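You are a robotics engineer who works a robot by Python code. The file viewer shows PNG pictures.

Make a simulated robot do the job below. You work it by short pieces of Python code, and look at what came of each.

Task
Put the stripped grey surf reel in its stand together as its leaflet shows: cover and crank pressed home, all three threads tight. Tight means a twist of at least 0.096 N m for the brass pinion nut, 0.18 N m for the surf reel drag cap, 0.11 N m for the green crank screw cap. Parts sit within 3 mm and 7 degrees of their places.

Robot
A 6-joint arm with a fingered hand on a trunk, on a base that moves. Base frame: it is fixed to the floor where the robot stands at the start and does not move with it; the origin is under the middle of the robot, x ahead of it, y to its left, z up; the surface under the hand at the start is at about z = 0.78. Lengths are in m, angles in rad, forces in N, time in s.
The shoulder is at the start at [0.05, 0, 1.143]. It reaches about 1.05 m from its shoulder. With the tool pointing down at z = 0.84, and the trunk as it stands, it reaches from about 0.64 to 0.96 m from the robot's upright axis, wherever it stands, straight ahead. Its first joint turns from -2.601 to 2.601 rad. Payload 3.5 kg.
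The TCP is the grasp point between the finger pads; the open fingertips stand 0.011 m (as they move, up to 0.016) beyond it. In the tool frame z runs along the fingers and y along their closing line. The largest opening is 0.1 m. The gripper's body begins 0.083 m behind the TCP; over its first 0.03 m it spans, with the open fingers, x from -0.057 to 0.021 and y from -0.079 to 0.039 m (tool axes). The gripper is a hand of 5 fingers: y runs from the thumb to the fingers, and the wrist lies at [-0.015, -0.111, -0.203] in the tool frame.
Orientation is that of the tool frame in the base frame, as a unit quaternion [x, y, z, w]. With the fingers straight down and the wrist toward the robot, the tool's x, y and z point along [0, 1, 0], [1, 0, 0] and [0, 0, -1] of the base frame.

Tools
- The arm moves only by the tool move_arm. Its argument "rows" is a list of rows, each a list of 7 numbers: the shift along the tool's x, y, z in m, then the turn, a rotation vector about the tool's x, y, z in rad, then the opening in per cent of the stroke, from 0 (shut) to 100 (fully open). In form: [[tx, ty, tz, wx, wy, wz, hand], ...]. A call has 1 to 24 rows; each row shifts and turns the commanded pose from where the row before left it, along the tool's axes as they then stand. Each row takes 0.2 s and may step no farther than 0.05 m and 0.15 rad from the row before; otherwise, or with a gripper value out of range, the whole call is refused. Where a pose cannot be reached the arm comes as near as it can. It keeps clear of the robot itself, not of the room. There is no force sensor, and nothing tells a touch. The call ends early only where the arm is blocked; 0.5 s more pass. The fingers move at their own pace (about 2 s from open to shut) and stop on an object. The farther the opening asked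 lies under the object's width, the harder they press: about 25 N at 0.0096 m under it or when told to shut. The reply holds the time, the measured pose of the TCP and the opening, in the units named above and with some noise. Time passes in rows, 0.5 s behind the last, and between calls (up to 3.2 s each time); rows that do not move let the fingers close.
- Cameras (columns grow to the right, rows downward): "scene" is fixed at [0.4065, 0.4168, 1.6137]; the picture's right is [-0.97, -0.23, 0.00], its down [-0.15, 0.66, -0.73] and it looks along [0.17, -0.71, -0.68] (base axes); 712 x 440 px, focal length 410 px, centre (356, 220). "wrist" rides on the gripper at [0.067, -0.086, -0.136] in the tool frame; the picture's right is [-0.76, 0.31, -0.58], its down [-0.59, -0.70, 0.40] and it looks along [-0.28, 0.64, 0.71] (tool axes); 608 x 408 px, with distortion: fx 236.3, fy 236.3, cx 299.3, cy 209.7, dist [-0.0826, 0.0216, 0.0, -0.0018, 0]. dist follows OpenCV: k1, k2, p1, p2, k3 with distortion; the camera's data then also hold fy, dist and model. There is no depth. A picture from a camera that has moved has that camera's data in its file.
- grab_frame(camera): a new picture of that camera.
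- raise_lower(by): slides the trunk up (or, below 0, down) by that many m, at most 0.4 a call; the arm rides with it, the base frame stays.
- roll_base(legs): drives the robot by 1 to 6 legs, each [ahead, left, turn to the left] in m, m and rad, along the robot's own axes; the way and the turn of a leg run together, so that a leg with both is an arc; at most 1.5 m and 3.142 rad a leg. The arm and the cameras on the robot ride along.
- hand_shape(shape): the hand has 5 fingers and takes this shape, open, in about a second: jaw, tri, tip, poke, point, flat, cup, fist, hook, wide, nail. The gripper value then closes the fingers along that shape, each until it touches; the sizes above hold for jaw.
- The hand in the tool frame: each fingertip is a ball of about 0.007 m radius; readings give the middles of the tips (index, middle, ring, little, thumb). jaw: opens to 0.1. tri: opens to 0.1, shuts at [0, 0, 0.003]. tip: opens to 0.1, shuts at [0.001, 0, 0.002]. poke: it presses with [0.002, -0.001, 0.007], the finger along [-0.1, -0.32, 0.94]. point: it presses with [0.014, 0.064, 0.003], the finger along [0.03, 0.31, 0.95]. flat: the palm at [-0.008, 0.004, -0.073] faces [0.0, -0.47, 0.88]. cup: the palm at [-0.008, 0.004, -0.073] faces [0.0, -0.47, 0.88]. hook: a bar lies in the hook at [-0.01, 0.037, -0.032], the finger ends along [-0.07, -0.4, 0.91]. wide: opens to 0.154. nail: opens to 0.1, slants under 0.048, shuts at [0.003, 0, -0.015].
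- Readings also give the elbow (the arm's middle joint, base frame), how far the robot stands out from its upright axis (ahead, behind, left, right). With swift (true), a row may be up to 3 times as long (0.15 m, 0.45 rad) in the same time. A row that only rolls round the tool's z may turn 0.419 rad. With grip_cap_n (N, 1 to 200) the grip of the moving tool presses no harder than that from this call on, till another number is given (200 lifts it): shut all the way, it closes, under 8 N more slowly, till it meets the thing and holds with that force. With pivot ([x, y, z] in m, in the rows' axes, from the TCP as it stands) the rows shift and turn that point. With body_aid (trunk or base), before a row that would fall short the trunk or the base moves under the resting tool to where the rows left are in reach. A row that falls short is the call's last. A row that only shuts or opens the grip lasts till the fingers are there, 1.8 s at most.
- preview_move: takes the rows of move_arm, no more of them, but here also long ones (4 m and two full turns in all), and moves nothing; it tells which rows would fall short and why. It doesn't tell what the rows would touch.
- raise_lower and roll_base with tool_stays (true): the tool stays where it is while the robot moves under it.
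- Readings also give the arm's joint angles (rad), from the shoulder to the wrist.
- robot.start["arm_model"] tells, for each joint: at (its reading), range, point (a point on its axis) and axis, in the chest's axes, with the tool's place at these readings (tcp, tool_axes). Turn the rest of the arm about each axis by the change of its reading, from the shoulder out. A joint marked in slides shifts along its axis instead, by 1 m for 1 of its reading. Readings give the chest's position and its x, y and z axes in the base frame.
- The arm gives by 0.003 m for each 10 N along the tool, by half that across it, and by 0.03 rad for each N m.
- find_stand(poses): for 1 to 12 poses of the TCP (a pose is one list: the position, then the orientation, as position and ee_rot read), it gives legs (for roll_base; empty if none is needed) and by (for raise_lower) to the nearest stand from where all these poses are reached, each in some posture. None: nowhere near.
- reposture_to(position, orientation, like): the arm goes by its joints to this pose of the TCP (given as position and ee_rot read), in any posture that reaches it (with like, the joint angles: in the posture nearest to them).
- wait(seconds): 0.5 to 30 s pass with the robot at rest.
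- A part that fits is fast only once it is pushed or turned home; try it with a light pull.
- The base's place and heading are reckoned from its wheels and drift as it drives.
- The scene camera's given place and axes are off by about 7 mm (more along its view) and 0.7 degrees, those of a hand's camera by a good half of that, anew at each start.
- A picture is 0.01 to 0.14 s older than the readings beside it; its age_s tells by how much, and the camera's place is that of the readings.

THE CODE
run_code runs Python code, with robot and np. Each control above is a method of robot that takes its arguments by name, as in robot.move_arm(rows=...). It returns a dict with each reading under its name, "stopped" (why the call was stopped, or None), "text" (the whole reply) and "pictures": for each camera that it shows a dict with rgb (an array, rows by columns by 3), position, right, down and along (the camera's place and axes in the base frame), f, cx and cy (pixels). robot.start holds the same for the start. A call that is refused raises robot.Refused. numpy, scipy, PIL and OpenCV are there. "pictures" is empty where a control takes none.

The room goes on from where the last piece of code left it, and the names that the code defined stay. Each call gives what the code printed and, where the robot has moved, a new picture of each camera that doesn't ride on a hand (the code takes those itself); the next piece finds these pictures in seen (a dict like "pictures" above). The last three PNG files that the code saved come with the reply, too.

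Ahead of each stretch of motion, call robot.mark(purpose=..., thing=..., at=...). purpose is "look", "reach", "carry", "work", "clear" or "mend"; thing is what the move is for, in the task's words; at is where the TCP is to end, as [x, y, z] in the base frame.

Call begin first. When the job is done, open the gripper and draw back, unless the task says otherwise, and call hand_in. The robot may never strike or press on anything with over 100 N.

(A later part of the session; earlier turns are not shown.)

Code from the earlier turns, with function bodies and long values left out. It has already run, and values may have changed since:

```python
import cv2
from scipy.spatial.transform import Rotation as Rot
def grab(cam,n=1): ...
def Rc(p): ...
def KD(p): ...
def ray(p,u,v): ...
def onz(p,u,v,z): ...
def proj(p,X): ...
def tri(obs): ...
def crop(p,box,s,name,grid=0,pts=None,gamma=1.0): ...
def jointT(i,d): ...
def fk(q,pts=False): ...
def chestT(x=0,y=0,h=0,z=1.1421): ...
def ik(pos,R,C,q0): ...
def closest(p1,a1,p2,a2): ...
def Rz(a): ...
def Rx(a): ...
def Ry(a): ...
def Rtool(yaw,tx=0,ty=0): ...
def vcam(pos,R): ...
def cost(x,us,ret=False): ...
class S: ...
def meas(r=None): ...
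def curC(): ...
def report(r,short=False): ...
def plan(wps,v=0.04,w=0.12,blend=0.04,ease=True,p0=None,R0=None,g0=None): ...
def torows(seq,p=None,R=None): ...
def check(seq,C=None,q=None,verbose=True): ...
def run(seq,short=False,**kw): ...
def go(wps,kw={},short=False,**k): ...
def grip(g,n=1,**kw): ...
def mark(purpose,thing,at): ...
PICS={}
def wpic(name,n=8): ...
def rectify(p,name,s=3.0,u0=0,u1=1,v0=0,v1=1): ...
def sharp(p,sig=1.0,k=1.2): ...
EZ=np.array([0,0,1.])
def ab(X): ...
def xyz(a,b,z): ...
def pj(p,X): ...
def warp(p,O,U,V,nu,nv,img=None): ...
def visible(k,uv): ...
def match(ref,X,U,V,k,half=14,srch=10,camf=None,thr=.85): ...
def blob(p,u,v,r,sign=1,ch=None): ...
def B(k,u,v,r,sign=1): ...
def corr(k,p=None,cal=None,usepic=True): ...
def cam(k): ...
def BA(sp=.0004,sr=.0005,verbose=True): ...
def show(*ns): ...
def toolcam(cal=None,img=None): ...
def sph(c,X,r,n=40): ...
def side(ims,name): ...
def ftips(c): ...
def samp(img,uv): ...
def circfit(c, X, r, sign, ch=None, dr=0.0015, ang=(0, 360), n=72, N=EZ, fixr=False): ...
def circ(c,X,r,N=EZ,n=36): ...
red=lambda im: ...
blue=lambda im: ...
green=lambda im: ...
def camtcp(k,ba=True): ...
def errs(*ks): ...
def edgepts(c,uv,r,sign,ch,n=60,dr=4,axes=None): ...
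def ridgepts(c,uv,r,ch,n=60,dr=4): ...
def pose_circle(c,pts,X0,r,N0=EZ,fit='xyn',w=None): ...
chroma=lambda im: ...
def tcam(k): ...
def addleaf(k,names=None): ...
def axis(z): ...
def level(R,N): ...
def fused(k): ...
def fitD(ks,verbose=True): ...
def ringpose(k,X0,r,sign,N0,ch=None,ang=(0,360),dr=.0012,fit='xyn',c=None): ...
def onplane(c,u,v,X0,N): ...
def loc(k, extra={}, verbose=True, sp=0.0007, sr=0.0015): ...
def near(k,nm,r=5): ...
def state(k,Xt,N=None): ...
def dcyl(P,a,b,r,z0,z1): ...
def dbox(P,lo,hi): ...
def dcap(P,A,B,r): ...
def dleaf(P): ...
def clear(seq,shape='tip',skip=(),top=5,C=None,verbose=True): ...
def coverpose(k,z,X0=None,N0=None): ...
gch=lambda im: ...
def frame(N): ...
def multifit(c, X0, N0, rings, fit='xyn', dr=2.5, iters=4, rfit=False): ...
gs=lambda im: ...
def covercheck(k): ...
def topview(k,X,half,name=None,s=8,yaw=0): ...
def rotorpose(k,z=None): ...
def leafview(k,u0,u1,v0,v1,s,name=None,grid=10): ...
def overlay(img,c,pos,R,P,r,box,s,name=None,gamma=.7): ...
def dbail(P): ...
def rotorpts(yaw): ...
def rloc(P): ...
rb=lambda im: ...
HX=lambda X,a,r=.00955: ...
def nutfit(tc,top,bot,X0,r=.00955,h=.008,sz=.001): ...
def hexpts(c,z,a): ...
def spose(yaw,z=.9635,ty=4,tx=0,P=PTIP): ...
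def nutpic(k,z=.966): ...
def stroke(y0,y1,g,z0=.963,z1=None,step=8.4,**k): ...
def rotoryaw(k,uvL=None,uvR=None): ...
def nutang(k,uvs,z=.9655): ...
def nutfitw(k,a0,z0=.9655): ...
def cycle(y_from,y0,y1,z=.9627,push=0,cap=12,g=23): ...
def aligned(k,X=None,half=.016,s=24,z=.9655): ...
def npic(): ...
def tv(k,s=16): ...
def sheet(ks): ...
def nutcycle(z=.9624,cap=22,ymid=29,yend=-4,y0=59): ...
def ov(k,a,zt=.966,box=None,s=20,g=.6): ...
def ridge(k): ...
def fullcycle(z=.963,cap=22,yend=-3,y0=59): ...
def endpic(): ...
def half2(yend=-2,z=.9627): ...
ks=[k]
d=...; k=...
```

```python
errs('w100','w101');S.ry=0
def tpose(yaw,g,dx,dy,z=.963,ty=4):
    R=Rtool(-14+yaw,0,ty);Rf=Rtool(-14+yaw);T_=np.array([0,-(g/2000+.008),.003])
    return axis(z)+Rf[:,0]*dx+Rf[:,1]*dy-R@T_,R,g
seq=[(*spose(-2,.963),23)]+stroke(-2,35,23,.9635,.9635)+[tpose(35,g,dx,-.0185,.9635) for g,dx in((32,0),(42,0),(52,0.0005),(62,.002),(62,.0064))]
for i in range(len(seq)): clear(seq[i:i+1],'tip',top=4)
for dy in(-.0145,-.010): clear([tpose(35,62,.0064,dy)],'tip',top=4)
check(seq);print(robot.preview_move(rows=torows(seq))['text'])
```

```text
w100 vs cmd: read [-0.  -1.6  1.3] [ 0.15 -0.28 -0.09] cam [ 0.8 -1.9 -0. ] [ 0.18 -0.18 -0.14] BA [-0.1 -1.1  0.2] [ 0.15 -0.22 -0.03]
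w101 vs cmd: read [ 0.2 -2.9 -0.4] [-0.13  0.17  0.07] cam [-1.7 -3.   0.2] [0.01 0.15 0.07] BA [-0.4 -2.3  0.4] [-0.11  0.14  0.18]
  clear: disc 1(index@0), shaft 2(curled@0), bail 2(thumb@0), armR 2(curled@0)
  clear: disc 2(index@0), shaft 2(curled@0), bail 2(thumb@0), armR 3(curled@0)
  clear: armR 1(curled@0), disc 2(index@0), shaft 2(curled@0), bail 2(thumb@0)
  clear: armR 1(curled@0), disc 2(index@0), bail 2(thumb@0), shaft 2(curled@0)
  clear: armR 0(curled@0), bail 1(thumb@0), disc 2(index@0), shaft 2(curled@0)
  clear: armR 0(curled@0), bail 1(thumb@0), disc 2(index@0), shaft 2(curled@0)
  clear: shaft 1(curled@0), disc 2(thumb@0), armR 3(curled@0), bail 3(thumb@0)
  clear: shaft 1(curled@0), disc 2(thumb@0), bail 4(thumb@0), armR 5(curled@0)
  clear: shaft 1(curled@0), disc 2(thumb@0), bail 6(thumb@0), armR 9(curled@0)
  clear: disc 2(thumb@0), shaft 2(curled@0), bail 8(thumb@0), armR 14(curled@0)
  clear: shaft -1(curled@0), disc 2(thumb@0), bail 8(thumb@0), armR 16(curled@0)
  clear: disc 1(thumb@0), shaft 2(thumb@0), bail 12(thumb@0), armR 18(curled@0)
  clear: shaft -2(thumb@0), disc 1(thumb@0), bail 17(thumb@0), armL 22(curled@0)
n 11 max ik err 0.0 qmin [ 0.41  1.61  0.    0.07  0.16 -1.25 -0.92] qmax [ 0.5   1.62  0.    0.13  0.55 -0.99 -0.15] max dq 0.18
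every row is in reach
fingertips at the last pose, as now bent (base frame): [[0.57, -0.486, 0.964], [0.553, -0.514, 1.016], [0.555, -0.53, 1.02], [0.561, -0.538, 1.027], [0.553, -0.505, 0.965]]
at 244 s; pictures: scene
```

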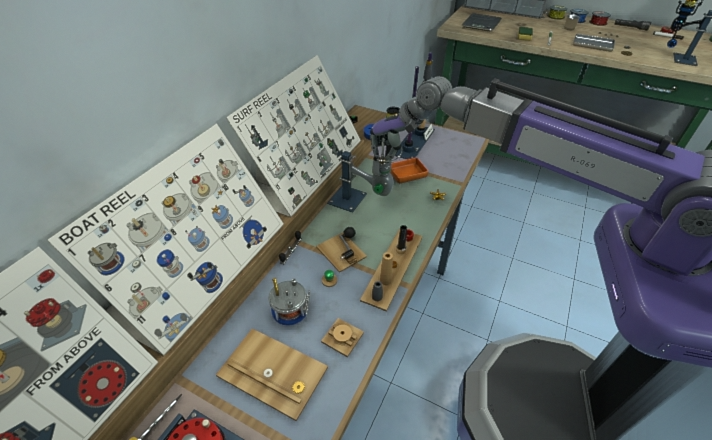

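```python
def tpose(yaw,g,dx,dy,z=.963,ty=4,tx=0):
    R=Rtool(-14+yaw,tx,ty);Rf=Rtool(-14+yaw);T_=np.array([0,-(g/2000+.008),.003])
    return axis(z)+Rf[:,0]*dx+Rf[:,1]*dy-R@T_,R,g
res=[]
for g in(35,45,55,65):
    for ty in(4,8,12,15,18):
        for tx in(-6,-3,0):
            o=clear([tpose(36,g,.0064,-.0185,.9632,ty,tx),tpose(36,g+12,.0064,-.0125,.9632,ty,tx)],'tip',skip=('disc',),verbose=False)
            res.append((round(o[0][1][0]*1e3,1),g,ty,tx,[(k,round(v[0]*1e3,1),v[1]) for k,v in o[:3]]))
for r_ in sorted(res,key=lambda x:-x[0])[:14]: print(r_)
```

```text
(np.float64(2.0), 45, 18, 0, [('shaft', np.float64(2.0), 'thumb'), ('armR', np.float64(3.4), 'curled'), ('bail', np.float64(4.0), 'thumb')])
(np.float64(2.0), 55, 18, -3, [('shaft', np.float64(2.0), 'thumb'), ('bail', np.float64(3.6), 'thumb'), ('armR', np.float64(6.3), 'curled')])
(np.float64(2.0), 55, 18, 0, [('shaft', np.float64(2.0), 'thumb'), ('bail', np.float64(5.8), 'thumb'), ('armR', np.float64(8.0), 'curled')])
(np.float64(2.0), 65, 15, -6, [('shaft', np.float64(2.0), 'thumb'), ('bail', np.float64(4.1), 'thumb'), ('armR', np.float64(9.9), 'curled')])
(np.float64(2.0), 65, 18, -6, [('shaft', np.float64(2.0), 'thumb'), ('bail', np.float64(3.4), 'thumb'), ('armR', np.float64(9.2), 'curled')])
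(np.float64(2.0), 65, 18, -3, [('shaft', np.float64(2.0), 'thumb'), ('bail', np.float64(5.6), 'thumb'), ('armR', np.float64(10.6), 'thumb')])
(np.float64(1.8), 45, 18, -3, [('armR', np.float64(1.8), 'curled'), ('bail', np.float64(1.8), 'thumb'), ('shaft', np.float64(2.0), 'thumb')])
(np.float64(1.5), 55, 18, -6, [('bail', np.float64(1.5), 'thumb'), ('shaft', np.float64(2.0), 'thumb'), ('armR', np.float64(4.6), 'curled')])
(np.float64(1.3), 55, 15, -3, [('shaft', np.float64(1.3), 'curled'), ('bail', np.float64(4.3), 'thumb'), ('armR', np.float64(7.0), 'curled')])
(np.float64(1.0), 65, 12, -6, [('shaft', np.float64(1.0), 'curled'), ('bail', np.float64(4.6), 'thumb'), ('armR', np.float64(10.9), 'curled')])
(np.float64(0.9), 45, 15, -3, [('shaft', np.float64(0.9), 'curled'), ('bail', np.float64(2.4), 'thumb'), ('armR', np.float64(2.9), 'curled')])
(np.float64(0.9), 55, 15, -6, [('shaft', np.float64(0.9), 'curled'), ('bail', np.float64(2.1), 'thumb'), ('armR', np.float64(5.4), 'curled')])
(np.float64(0.8), 45, 15, 0, [('shaft', np.float64(0.8), 'curled'), ('armR', np.float64(4.3), 'curled'), ('bail', np.float64(4.5), 'thumb')])
(np.float64(0.8), 65, 15, -3, [('shaft', np.float64(0.8), 'thumb'), ('bail', np.float64(6.2), 'thumb'), ('armR', np.float64(11.5), 'curled')])
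at 244 s; pictures: none, as the robot has not moved
```

```python
seq=[(*spose(-2,.963),23)]+stroke(-2,30,23,.9635,.9635)+[tpose(36,32,0,-.0185,.9636,5,0),tpose(36,42,.001,-.0185,.9636,9,-1),tpose(36,51,.003,-.0185,.9636,14,-2),tpose(36,58,.0064,-.0182,.9634,18,-2)]
for i in range(4,len(seq)): clear(seq[i:i+1],'tip',top=4)
pv=robot.preview_move(rows=torows(seq+[tpose(36,58,.0064,-.004,.9634,18,-2)]))['text'];print(pv)
if 'every row' in pv:
    mark('work','brass pinion nut',seq[-1][0])
    run(seq,False,grip_cap_n=200)
    k=npic();loc(k);errs(k);print(ridge(k))
    def thumbrel(k,yaw=36):
        tp,Rt=camtcp(k);W=tp+Rt@PICS[k]['tips'][4];Rf=Rtool(-14+yaw);d=W-axis(0);print('thumb dx,dy,z',round(d@Rf[:,0]*1e3,1),round(d@Rf[:,1]*1e3,1),round(W[2],4));return W
    W=thumbrel(k);c=cam(k);u,v=pj(c,axis(.964))[0]
    side([crop(sharp(c),(int(u-35),int(v-35),int(u+35),int(v+35)),12,None,grid=10,gamma=.7,pts=np.r_[pj(c,W),pj(c,HX(axis(.9643),20-14+30))]),crop(c,(170,140,410,380),3.5,None,gamma=.8,pts=pj(c,np.array(list(rotorpts(-104).values()))))],'a.png')
```

```text
clear: armR 0(curled@0), bail 1(thumb@0), disc 2(index@0), shaft 2(curled@0)
  clear: disc 2(thumb@0), shaft 2(curled@0), armR 2(curled@0), bail 3(thumb@0)
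  clear: disc 2(thumb@0), armR 3(curled@0), shaft 3(curled@0), bail 3(thumb@0)
  clear: disc 2(thumb@0), shaft 4(curled@0), bail 4(thumb@0), armR 5(curled@0)
  clear: disc 1(thumb@0), shaft 4(curled@0), bail 5(thumb@0), armR 9(curled@0)
every row is in reach
fingertips at the last pose, as now bent (base frame): [[0.581, -0.481, 0.968], [0.568, -0.522, 1.012], [0.57, -0.538, 1.012], [0.577, -0.547, 1.017], [0.564, -0.501, 0.965]]
t 246.4 pos [ 0.5626 -0.4995  0.9687] err mm [ 1.2 -0.7  1.2] rot err deg [-0.27  0.16  0.08] w 0.064 stop None
   q [0.527, 1.588, 0.0, 0.166, 0.714, -1.395, -0.871] chest [-0.1234, -0.2888, 1.1422]
w102 tips [0.0006, 0.0369, 0.0042] [0.0003, -0.0388, 0.0014]
loc w102 30 rms 0.16 [ 0.47 -2.1   0.27] [ 0.08 -0.09  0.22] {}
w102 vs cmd: read [ 1.2 -0.7  1.2] [-0.27  0.16  0.08] cam [ 1.6  0.2 -0.6] [-0.17  0.21 -0.12] BA [ 2.3 -1.3 -0.1] [-0.09  0.12  0.09]
(np.float64(-172.06002656078442), np.float64(7.856063972853664), np.float64(0.5324428364135154), np.float64(-10.0))
thumb dx,dy,z 4.1 -18.4 0.9649
at 247 s; pictures: scene, a.png
```

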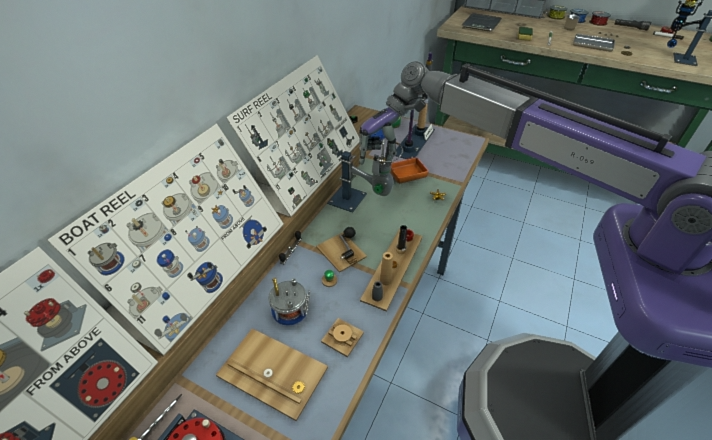

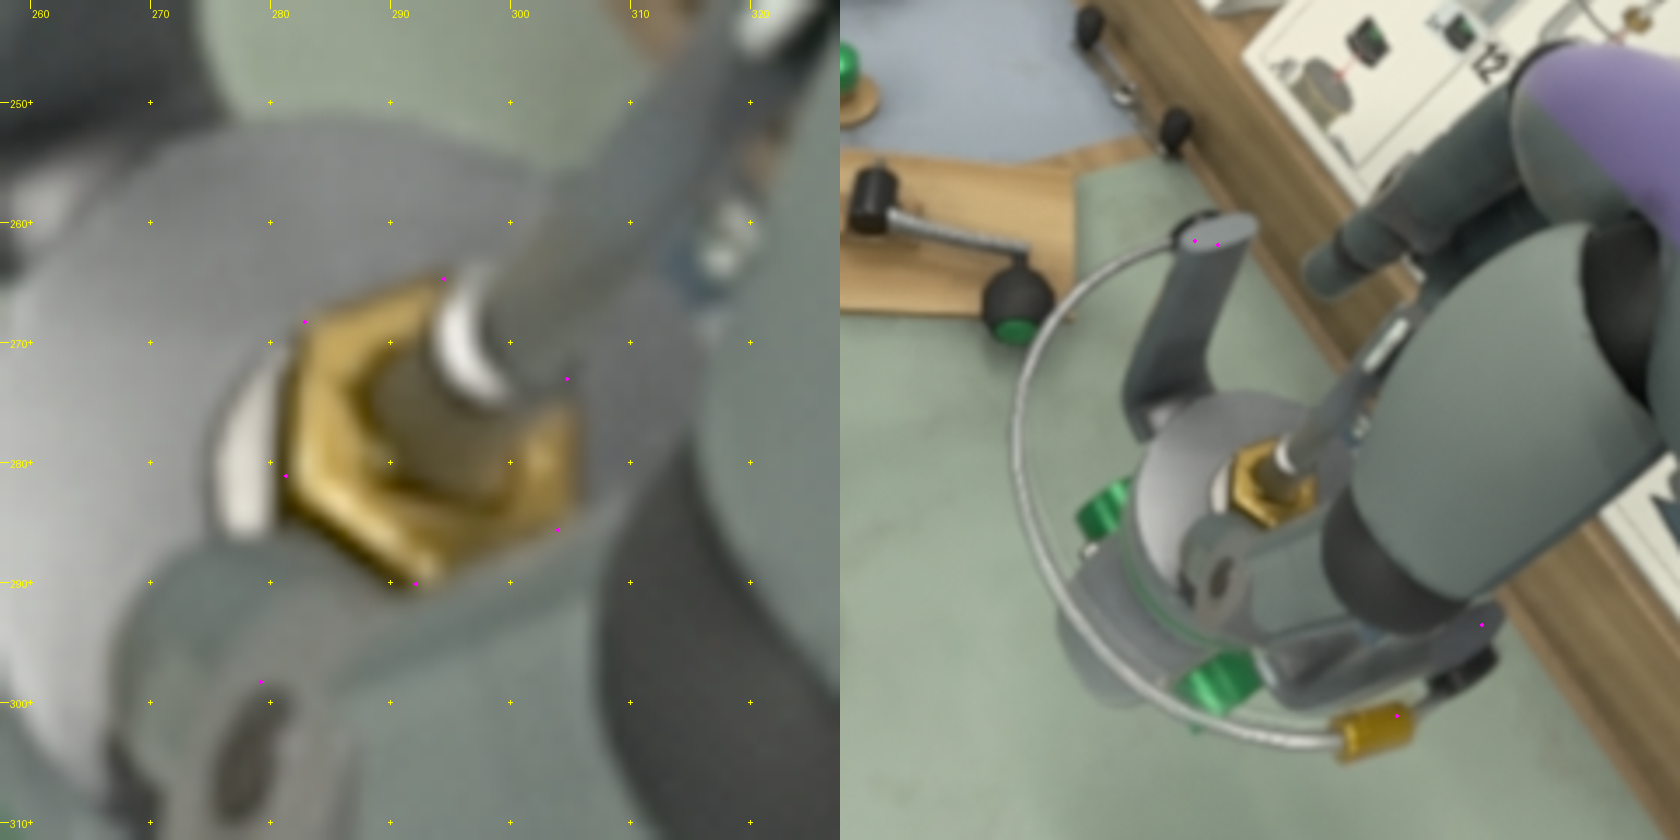

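```python
def tp_(dy,dx=.0084,z=.9617): return tpose(36,58,dx,dy,z,18,-2)
def pushpic():
    k=npic();loc(k,verbose=False);errs(k);W=thumbrel(k);c=cam(k);u,v=pj(c,axis(.964))[0]
    tp,Rt=camtcp(k);Rf=Rtool(22);print('hand err in x,y mm',((tp-S.p)@Rf[:,:2]*1e3).round(1))
    side([crop(sharp(c),(int(u-35),int(v-35),int(u+35),int(v+35)),12,None,grid=10,gamma=.7,pts=np.r_[pj(c,W),pj(c,HX(axis(.9643),20-14+30))]),crop(c,(170,140,410,380),3.5,None,gamma=.8,pts=pj(c,np.array(list(rotorpts(-104).values()))))],'a.png');return k
mark('work','brass pinion nut',tp_(-.008)[0])
run([tp_(-.0175),tp_(-.0145),tp_(-.011),tp_(-.008)],True)
k=pushpic()
```

```text
t 247.9 pos [ 0.5684 -0.4944  0.9685] err mm [-1.7 -1.2  2.7] rot err deg [-0.33  0.5  -0.02] w 0.0613 stop None
w103 tips [0.0006, 0.0369, 0.0042] [0.0009, -0.0409, 0.0032]
w103 vs cmd: read [-1.7 -1.2  2.7] [-0.33  0.5  -0.02] cam [-0.9 -1.9  1.7] [-0.32  0.4  -0.02] BA [-0.6 -2.4  1.1] [-0.18  0.35  0.1 ]
thumb dx,dy,z 7.2 -13.4 0.963
hand err in x,y mm [-2.  -1.5]
at 248 s; pictures: scene, a.png
```

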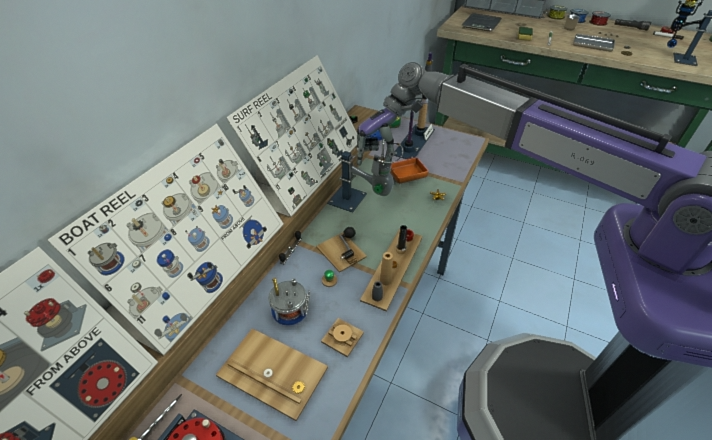

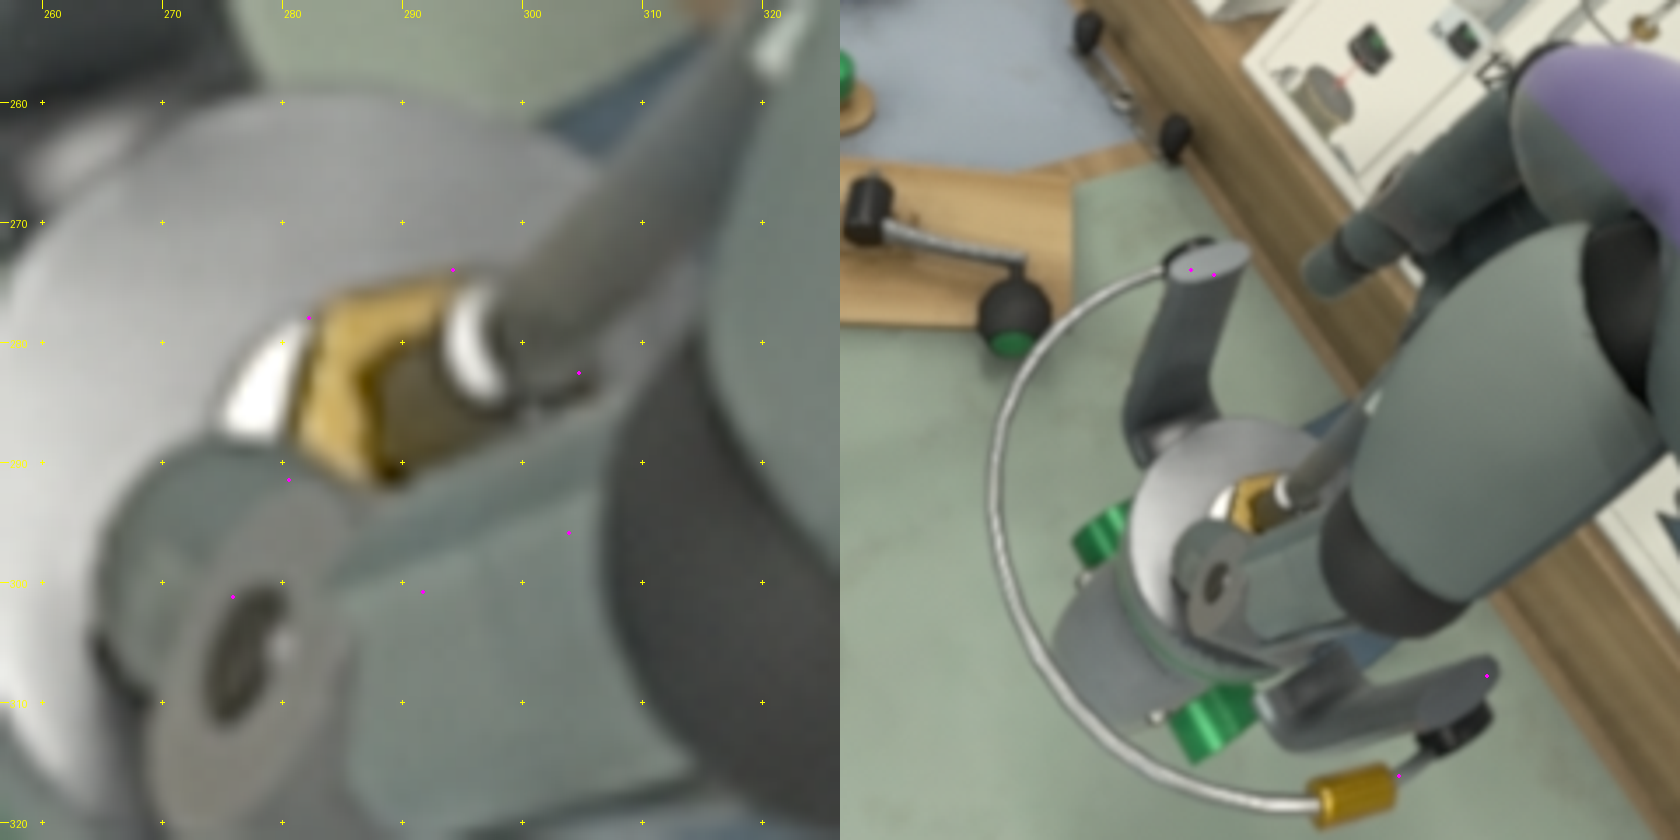

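```python
def hexang(k,z=.9643,angs=None,ch=None):
    # flat direction from the outer edges of the nut's top face (gold against grey)
    c=cam(k);im=c['rgb'].astype(np.float32);g=(im[...,0]-im[...,2]);out=[]
    for a0 in angs:
        best=None
        for a in np.arange(a0-15,a0+15,.5):
            n=Rz(a-14)@np.array([1.,0,0]);t=np.cross(EZ,n);rs=np.arange(.0068,.0100,.0001);ts=np.linspace(-.0036,.0036,13)
            P=axis(z)+rs[:,None,None]*n+ts[None,:,None]*t;uv=pj(c,P.reshape(-1,3)).reshape(len(rs),13,2).astype(np.float32)
            v=cv2.remap(g,uv[...,0],uv[...,1],cv2.INTER_CUBIC);gr=-np.gradient(v.mean(1));i=gr.argmax()
            if best is None or gr[i]>best[0]: best=(gr[i],a,rs[i])
        out.append((best[1],round(best[2]*1e3,1),round(float(best[0]),1)))
    return out
print(hexang('w102',angs=(80,140,260,320)));print(hexang('w103',angs=(80,140)))
side([topview(k,axis(.9643),.016,s=24,yaw=-14+20) for k in('w102','w103')],'b.png')
```

```text
[(np.float64(86.5), np.float64(8.2), 3.9), (np.float64(146.5), np.float64(8.3), 4.6), (np.float64(262.5), np.float64(8.4), 2.3), (np.float64(321.0), np.float64(9.5), 2.7)]
[(np.float64(77.5), np.float64(8.3), 4.1), (np.float64(129.5), np.float64(7.8), 4.1)]
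at 248 s; pictures: b.png
```

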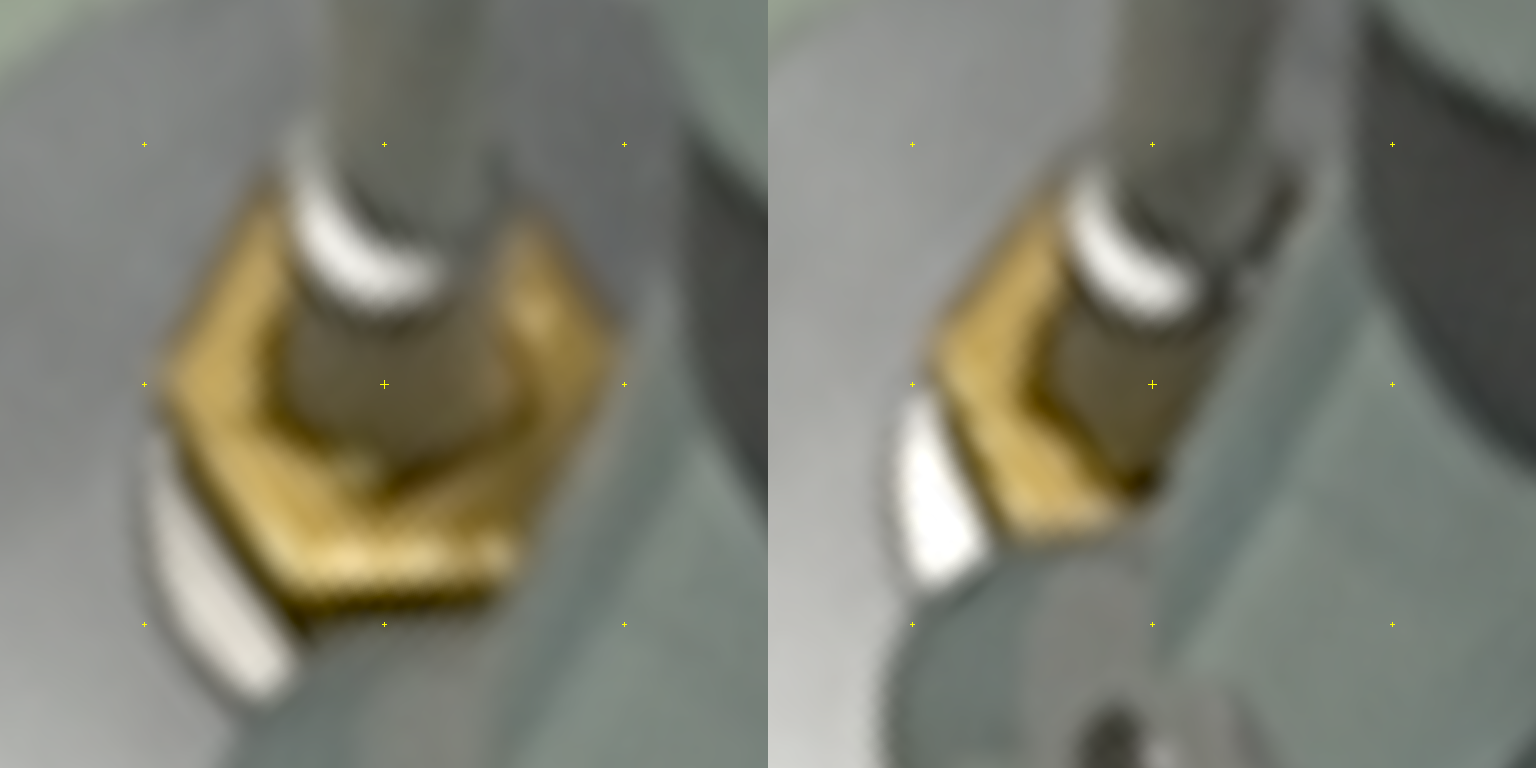

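```python
def tp_(yaw,dy,dx=.0084,z=.9617): return tpose(yaw,58,dx,dy,z,18,-2)
def pushpic(yaw,a):
    k=npic();loc(k,verbose=False);W=thumbrel(k,yaw);c=cam(k);u,v=pj(c,axis(.964))[0]
    tp,Rt=camtcp(k);Rf=Rtool(yaw-14);print('hand err in x,y mm',((tp-S.p)@Rf[:,:2]*1e3).round(1),'z',round((tp-S.p)[2]*1e3,1),'rot',np.degrees(Rot.from_matrix(Rt@S.R.T).as_rotvec()).round(2))
    print(hexang(k,angs=(a+60,a+120)))
    side([topview(k,axis(.9643),.016,s=24,yaw=-14+20),crop(c,(170,140,410,380),3.2,None,gamma=.8,pts=pj(c,np.array(list(rotorpts(-104).values()))))],'a.png');return k
seq=[tp_(34,-.0065),tp_(31,-.005),tp_(28,-.0035)]
mark('work','brass pinion nut',seq[-1][0]);run(seq,True)
k=pushpic(28,8)
```

```text
t 249.3 pos [ 0.5732 -0.496   0.9676] err mm [-3.5 -0.4  1.8] rot err deg [0.27 0.1  0.26] w 0.0619 stop None
w104 tips [0.0006, 0.0369, 0.0042] [0.0008, -0.0404, 0.0033]
thumb dx,dy,z 7.4 -11.0 0.9632
hand err in x,y mm [-1.6 -4.1] z 1.7 rot [0.37 0.01 0.35]
[(np.float64(71.5), np.float64(8.3), 3.8), (np.float64(115.5), np.float64(7.7), 3.9)]
at 249 s; pictures: scene, a.png
```

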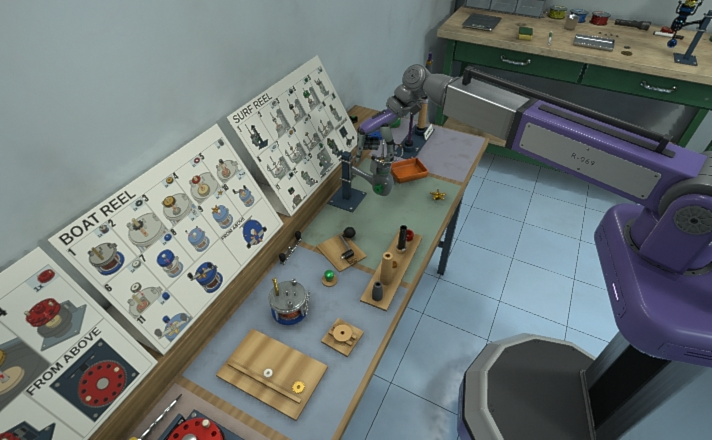

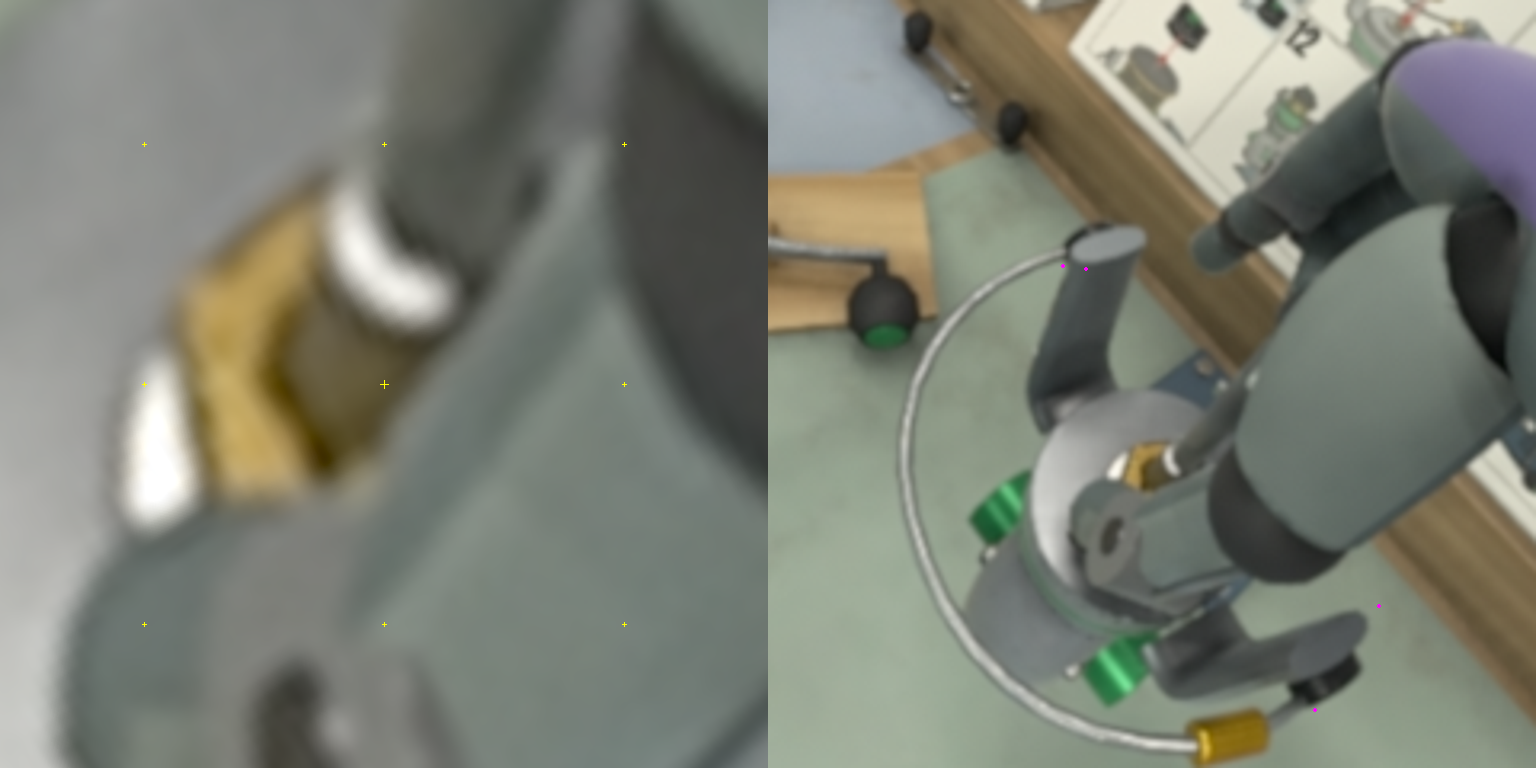

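```python
S.ry=-16
seq=[tp_(24,-.003,.0086),tp_(20,-.002,.0088),tp_(16,-.001,.009)]
clear([tpose(16,64,.0075,-.011,.9632,18,-2)],'tip',top=5)
mark('work','brass pinion nut',seq[-1][0]);run(seq,True)
k=pushpic(16,-8)
```

```text
clear: disc 1(thumb@0), shaft 1(thumb@0), bail 13(thumb@0), armR 13(thumb@0), armL 27(thumb@0)
t 250.3 pos [ 0.5758 -0.5023  0.9698] err mm [-5.9 -0.7  4. ] rot err deg [ 0.61 -0.04  0.07] w 0.0626 stop None
w105 tips [0.0006, 0.0369, 0.0042] [-0.0005, -0.0424, 0.0028]
thumb dx,dy,z 6.8 -12.0 0.9638
hand err in x,y mm [-1.6 -5.6] z 2.5 rot [ 0.79 -0.22  0.17]
[(np.float64(59.0), np.float64(8.2), 3.3), (np.float64(101.0), np.float64(7.5), 3.6)]
at 250 s; pictures: scene, a.png
```

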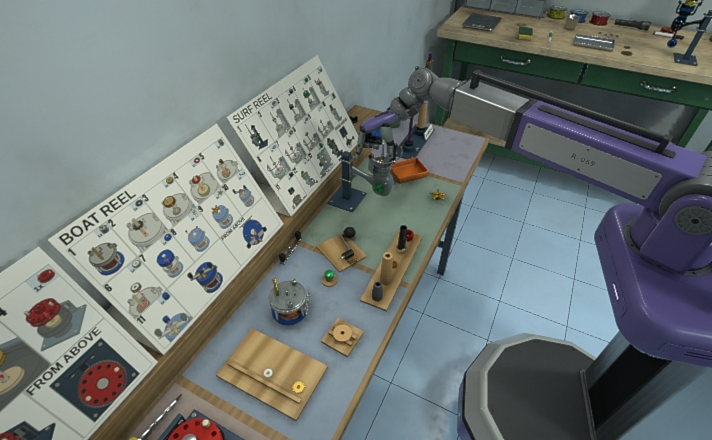

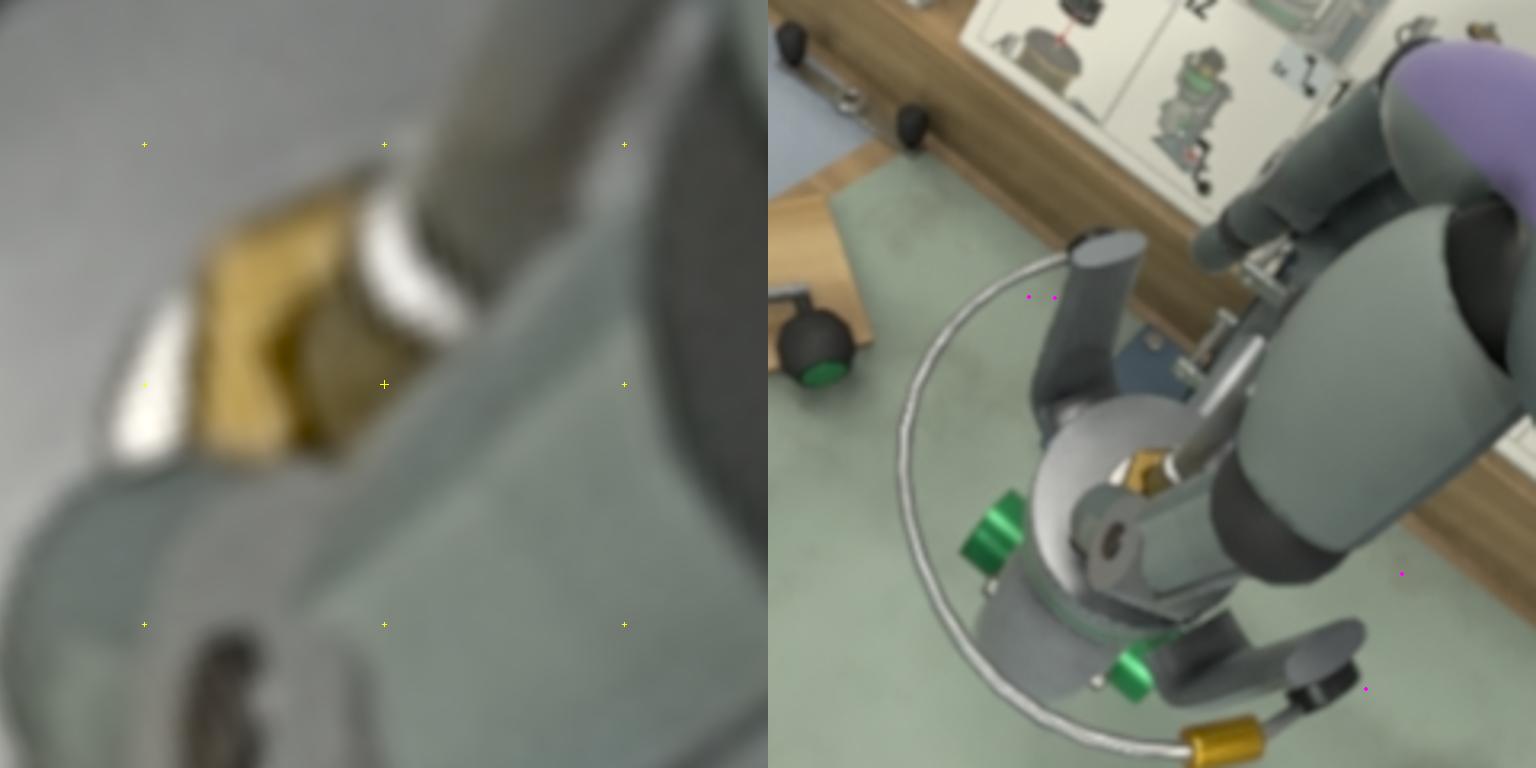

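```python
S.ry=-28
seq=[tp_(y,-.001,.009) for y in(11,5.5,0)]
mark('work','brass pinion nut',seq[-1][0]);run(seq,True)
k=pushpic(0,-24)
```

```text
t 251.6 pos [ 0.5785 -0.5122  0.9694] err mm [-4.4 -0.4  3.6] rot err deg [ 0.67 -0.84  0.17] w 0.0627 stop None
w106 tips [0.0006, 0.0369, 0.0042] [0.0016, -0.0413, 0.003]
thumb dx,dy,z 9.2 -9.9 0.9645
hand err in x,y mm [-1.1 -4.6] z 2.8 rot [ 0.72 -0.81  0.29]
[(np.float64(50.5), np.float64(8.4), 2.7), (np.float64(81.5), np.float64(8.0), 3.1)]
at 252 s; pictures: scene, a.png
```

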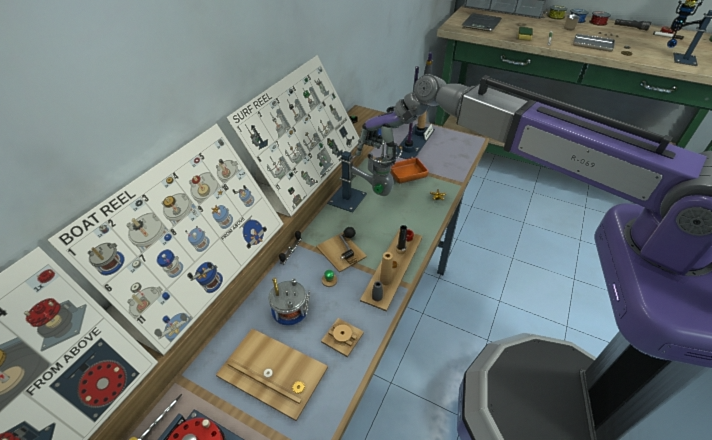

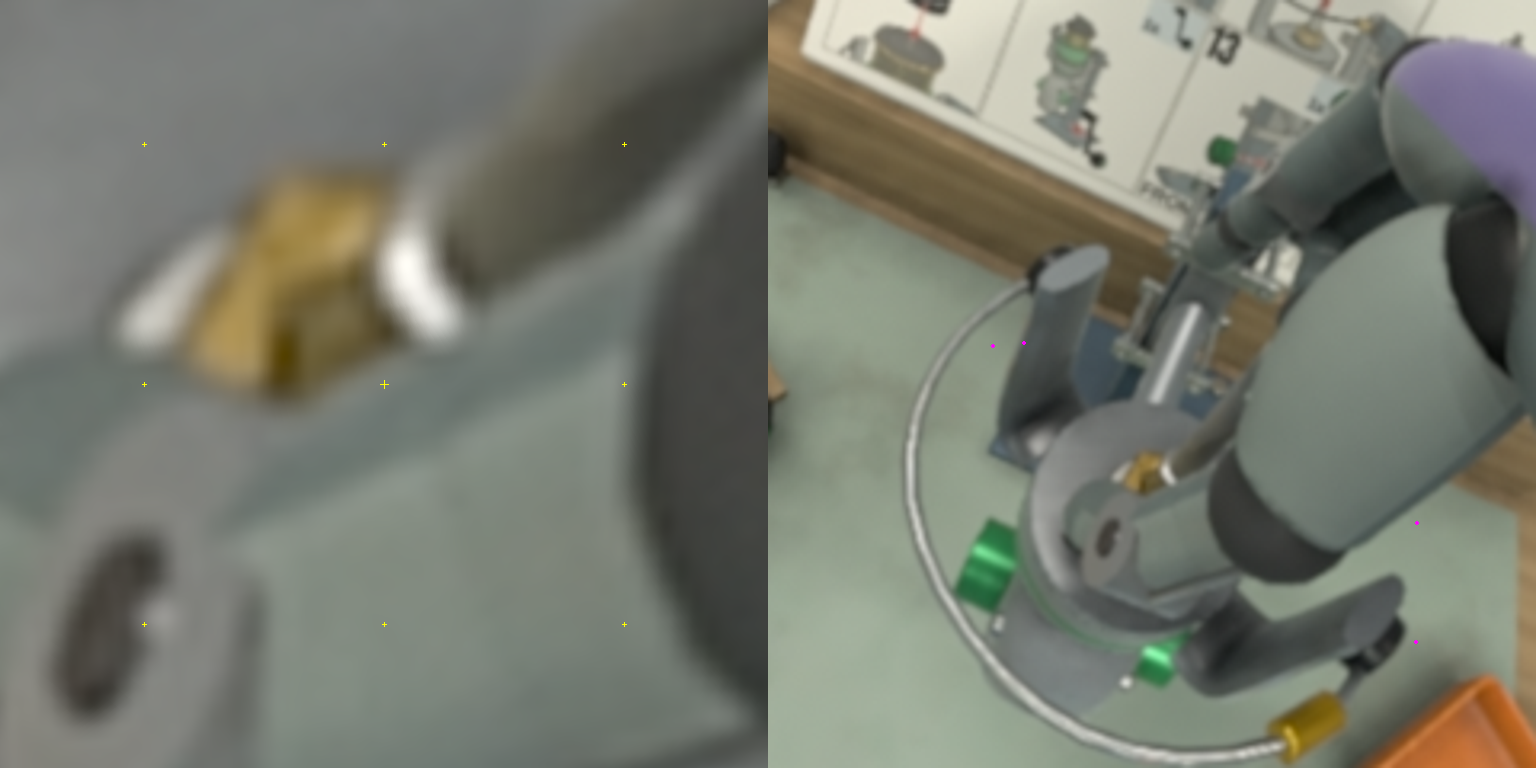

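```python
S.ry=-24
seq=[tpose(0,58,.008,-.008,.9625,18,-2),tpose(0,58,.0064,-.016,.9634,18,-2),tpose(1,48,.003,-.0185,.9638,14,-2),tpose(2,38,.001,-.0185,.964,9,-1),tpose(2,29,0,-.019,.9642,5,0),(*spose(2,.9642),23)]
for i in range(1,len(seq)): clear(seq[i:i+1],'tip',top=4)
mark('reach','brass pinion nut',seq[-1][0]);run(seq,True);S.yaw=2
k=npic();loc(k);errs(k);print(ridge(k),ridge('w64'),ridge('w73'))
side([topview(k_,axis(.9655),.016,s=20,yaw=-14) for k_ in('w64','w73',k)],'a.png')
crop(cam(k),(170,140,410,380),3.2,'b.png',gamma=.8,grid=20,pts=pj(cam(k),np.array(list(rotorpts(-104).values()))))
```

```text
clear: disc 1(thumb@0), armR 4(curled@0), shaft 5(curled@0), bail 8(thumb@0)
  clear: armR -1(curled@0), disc 2(thumb@0), shaft 4(curled@0), bail 4(thumb@0)
  clear: armR 0(curled@0), disc 2(thumb@0), bail 3(thumb@0), shaft 3(curled@0)
  clear: armR 1(curled@0), shaft 2(curled@0), disc 2(index@0), bail 2(thumb@0)
  clear: armR 1(curled@0), bail 1(thumb@0), shaft 2(curled@0), disc 2(index@0)
t 253.4 pos [ 0.5475 -0.5124  0.9681] err mm [ 0.9 -1.2  0.9] rot err deg [-0.17  0.03  0.05] w 0.0393 stop None
w107 tips [0.0007, 0.0123, 0.0034] [0.0011, -0.0273, 0.0028]
loc w107 34 rms 0.05 [-0.07  1.28 -0.36] [-0.05  0.01  0.01] {}
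w107 vs cmd: read [ 0.9 -1.2  0.9] [-0.17  0.03  0.05] cam [ 2.  -2.   0.5] [-0.24  0.13  0.  ] BA [ 2.  -0.9  0.2] [-0.29  0.14  0.01]
(np.float64(134.15327982351312), np.float64(8.382167290553008), np.float64(0.7208788583993581), np.float64(-15.0)) (np.float64(124.10812572134216), np.float64(7.152071843489071), np.float64(0.6841183446975931), np.float64(-25.0)) (np.float64(120.34211319806712), np.float64(7.4942849169162535), np.float64(0.6567357619585825), np.float64(-29.0))
at 254 s; pictures: scene, a.png, b.png
```

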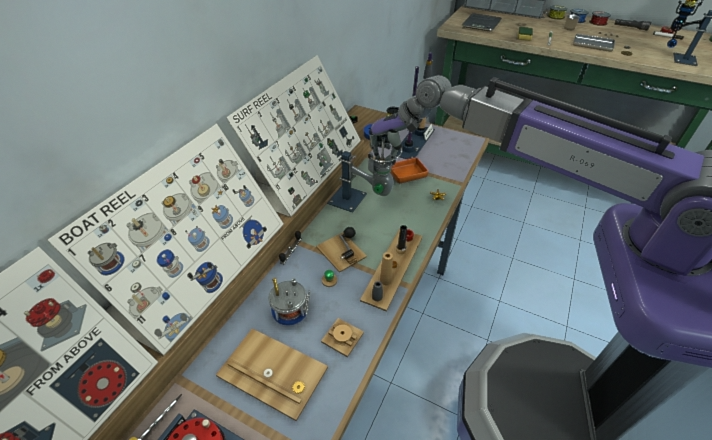

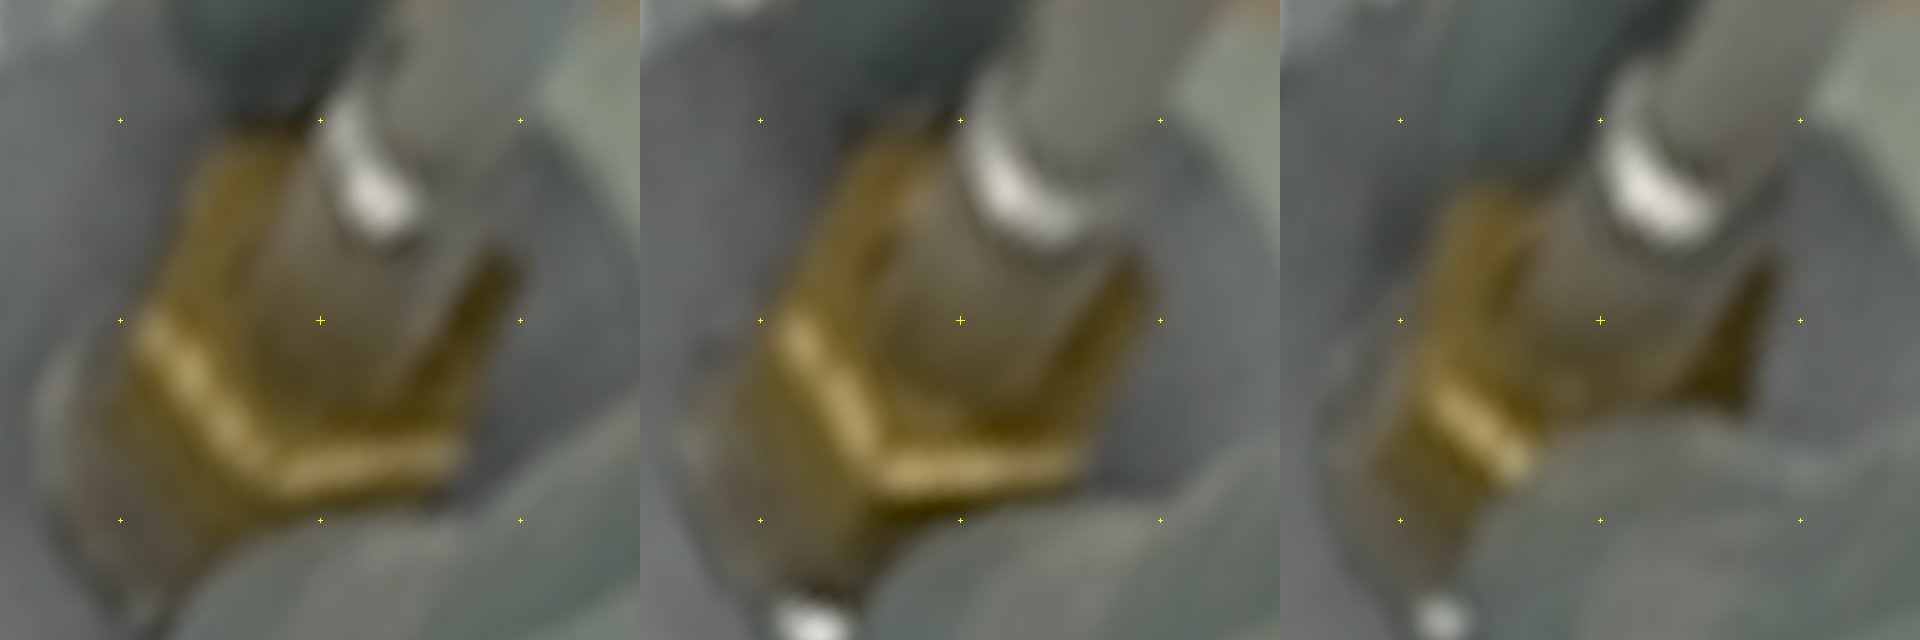

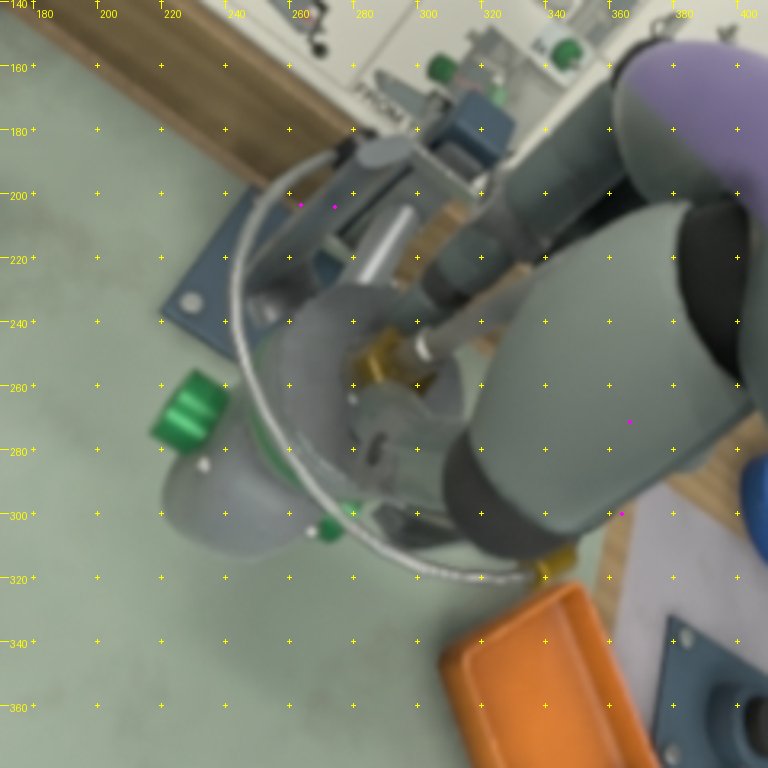

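```python
def fullcycle(z=.9627,cap=13,yend=1,y0=57,ty=5.5):
    seq=[(*spose(S.yaw,z+.0006,ty),23)]+stroke(S.yaw,y0,23,z+.001,z+.001,ty=ty)+[(*spose(y0,z,ty),0)]+stroke(y0,yend,0,z,z,ty=ty)
    pv=robot.preview_move(rows=torows(seq))['text']
    if 'every row' not in pv: print(pv);raise Exception
    mark('work','brass pinion nut',seq[-1][0]);r=run(seq,True,grip_cap_n=cap);S.yaw=yend
    if 'out of reach' in r['text']: print('SHORT',r['text']);raise Exception
    return endpic()
def half2(yend=1,z=.9627,ty=5.5):
    mark('work','brass pinion nut',spose(yend,z)[0]);run(stroke(S.yaw,yend,0,z,z,ty=ty),True);S.yaw=yend;return endpic()
k,d=fullcycle(yend=28);errs(k);ks=[k]
k,d=half2();errs(k);ks.append(k)
sheet(ks)
```

```text
t 256.7 pos [ 0.5467 -0.5135  0.9671] err mm [ 0.  -2.4  1.4] rot err deg [-0.29  0.11 -0.  ] w 0.0107 stop None
w108 tips [0.0019, 0.0122, 0.0028] [0.0, -0.015, 0.0032]
   flat 41 lag 13 r 8.29
w108 vs cmd: read [ 0.  -2.4  1.4] [-0.29  0.11 -0.  ] cam [ 1.5 -2.8  1.5] [-0.3   0.11  0.1 ] BA [ 0.6 -1.7  0.6] [-0.25  0.14  0.14]
t 258.0 pos [ 0.5464 -0.5119  0.9666] err mm [-0.1 -0.6  0.9] rot err deg [-0.37 -0.07  0.15] w 0.0103 stop None
w109 tips [0.0019, 0.0122, 0.0028] [-0.0007, -0.0151, 0.0028]
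   flat 18 lag 17 r 8.56
w109 vs cmd: read [-0.1 -0.6  0.9] [-0.37 -0.07  0.15] cam [-2.5 -0.7  1.3] [-0.32  0.16  0.07] BA [-0.2 -0.7  0.9] [-0.32  0.08  0.01]
at 258 s; pictures: scene, a.png, b.png
```

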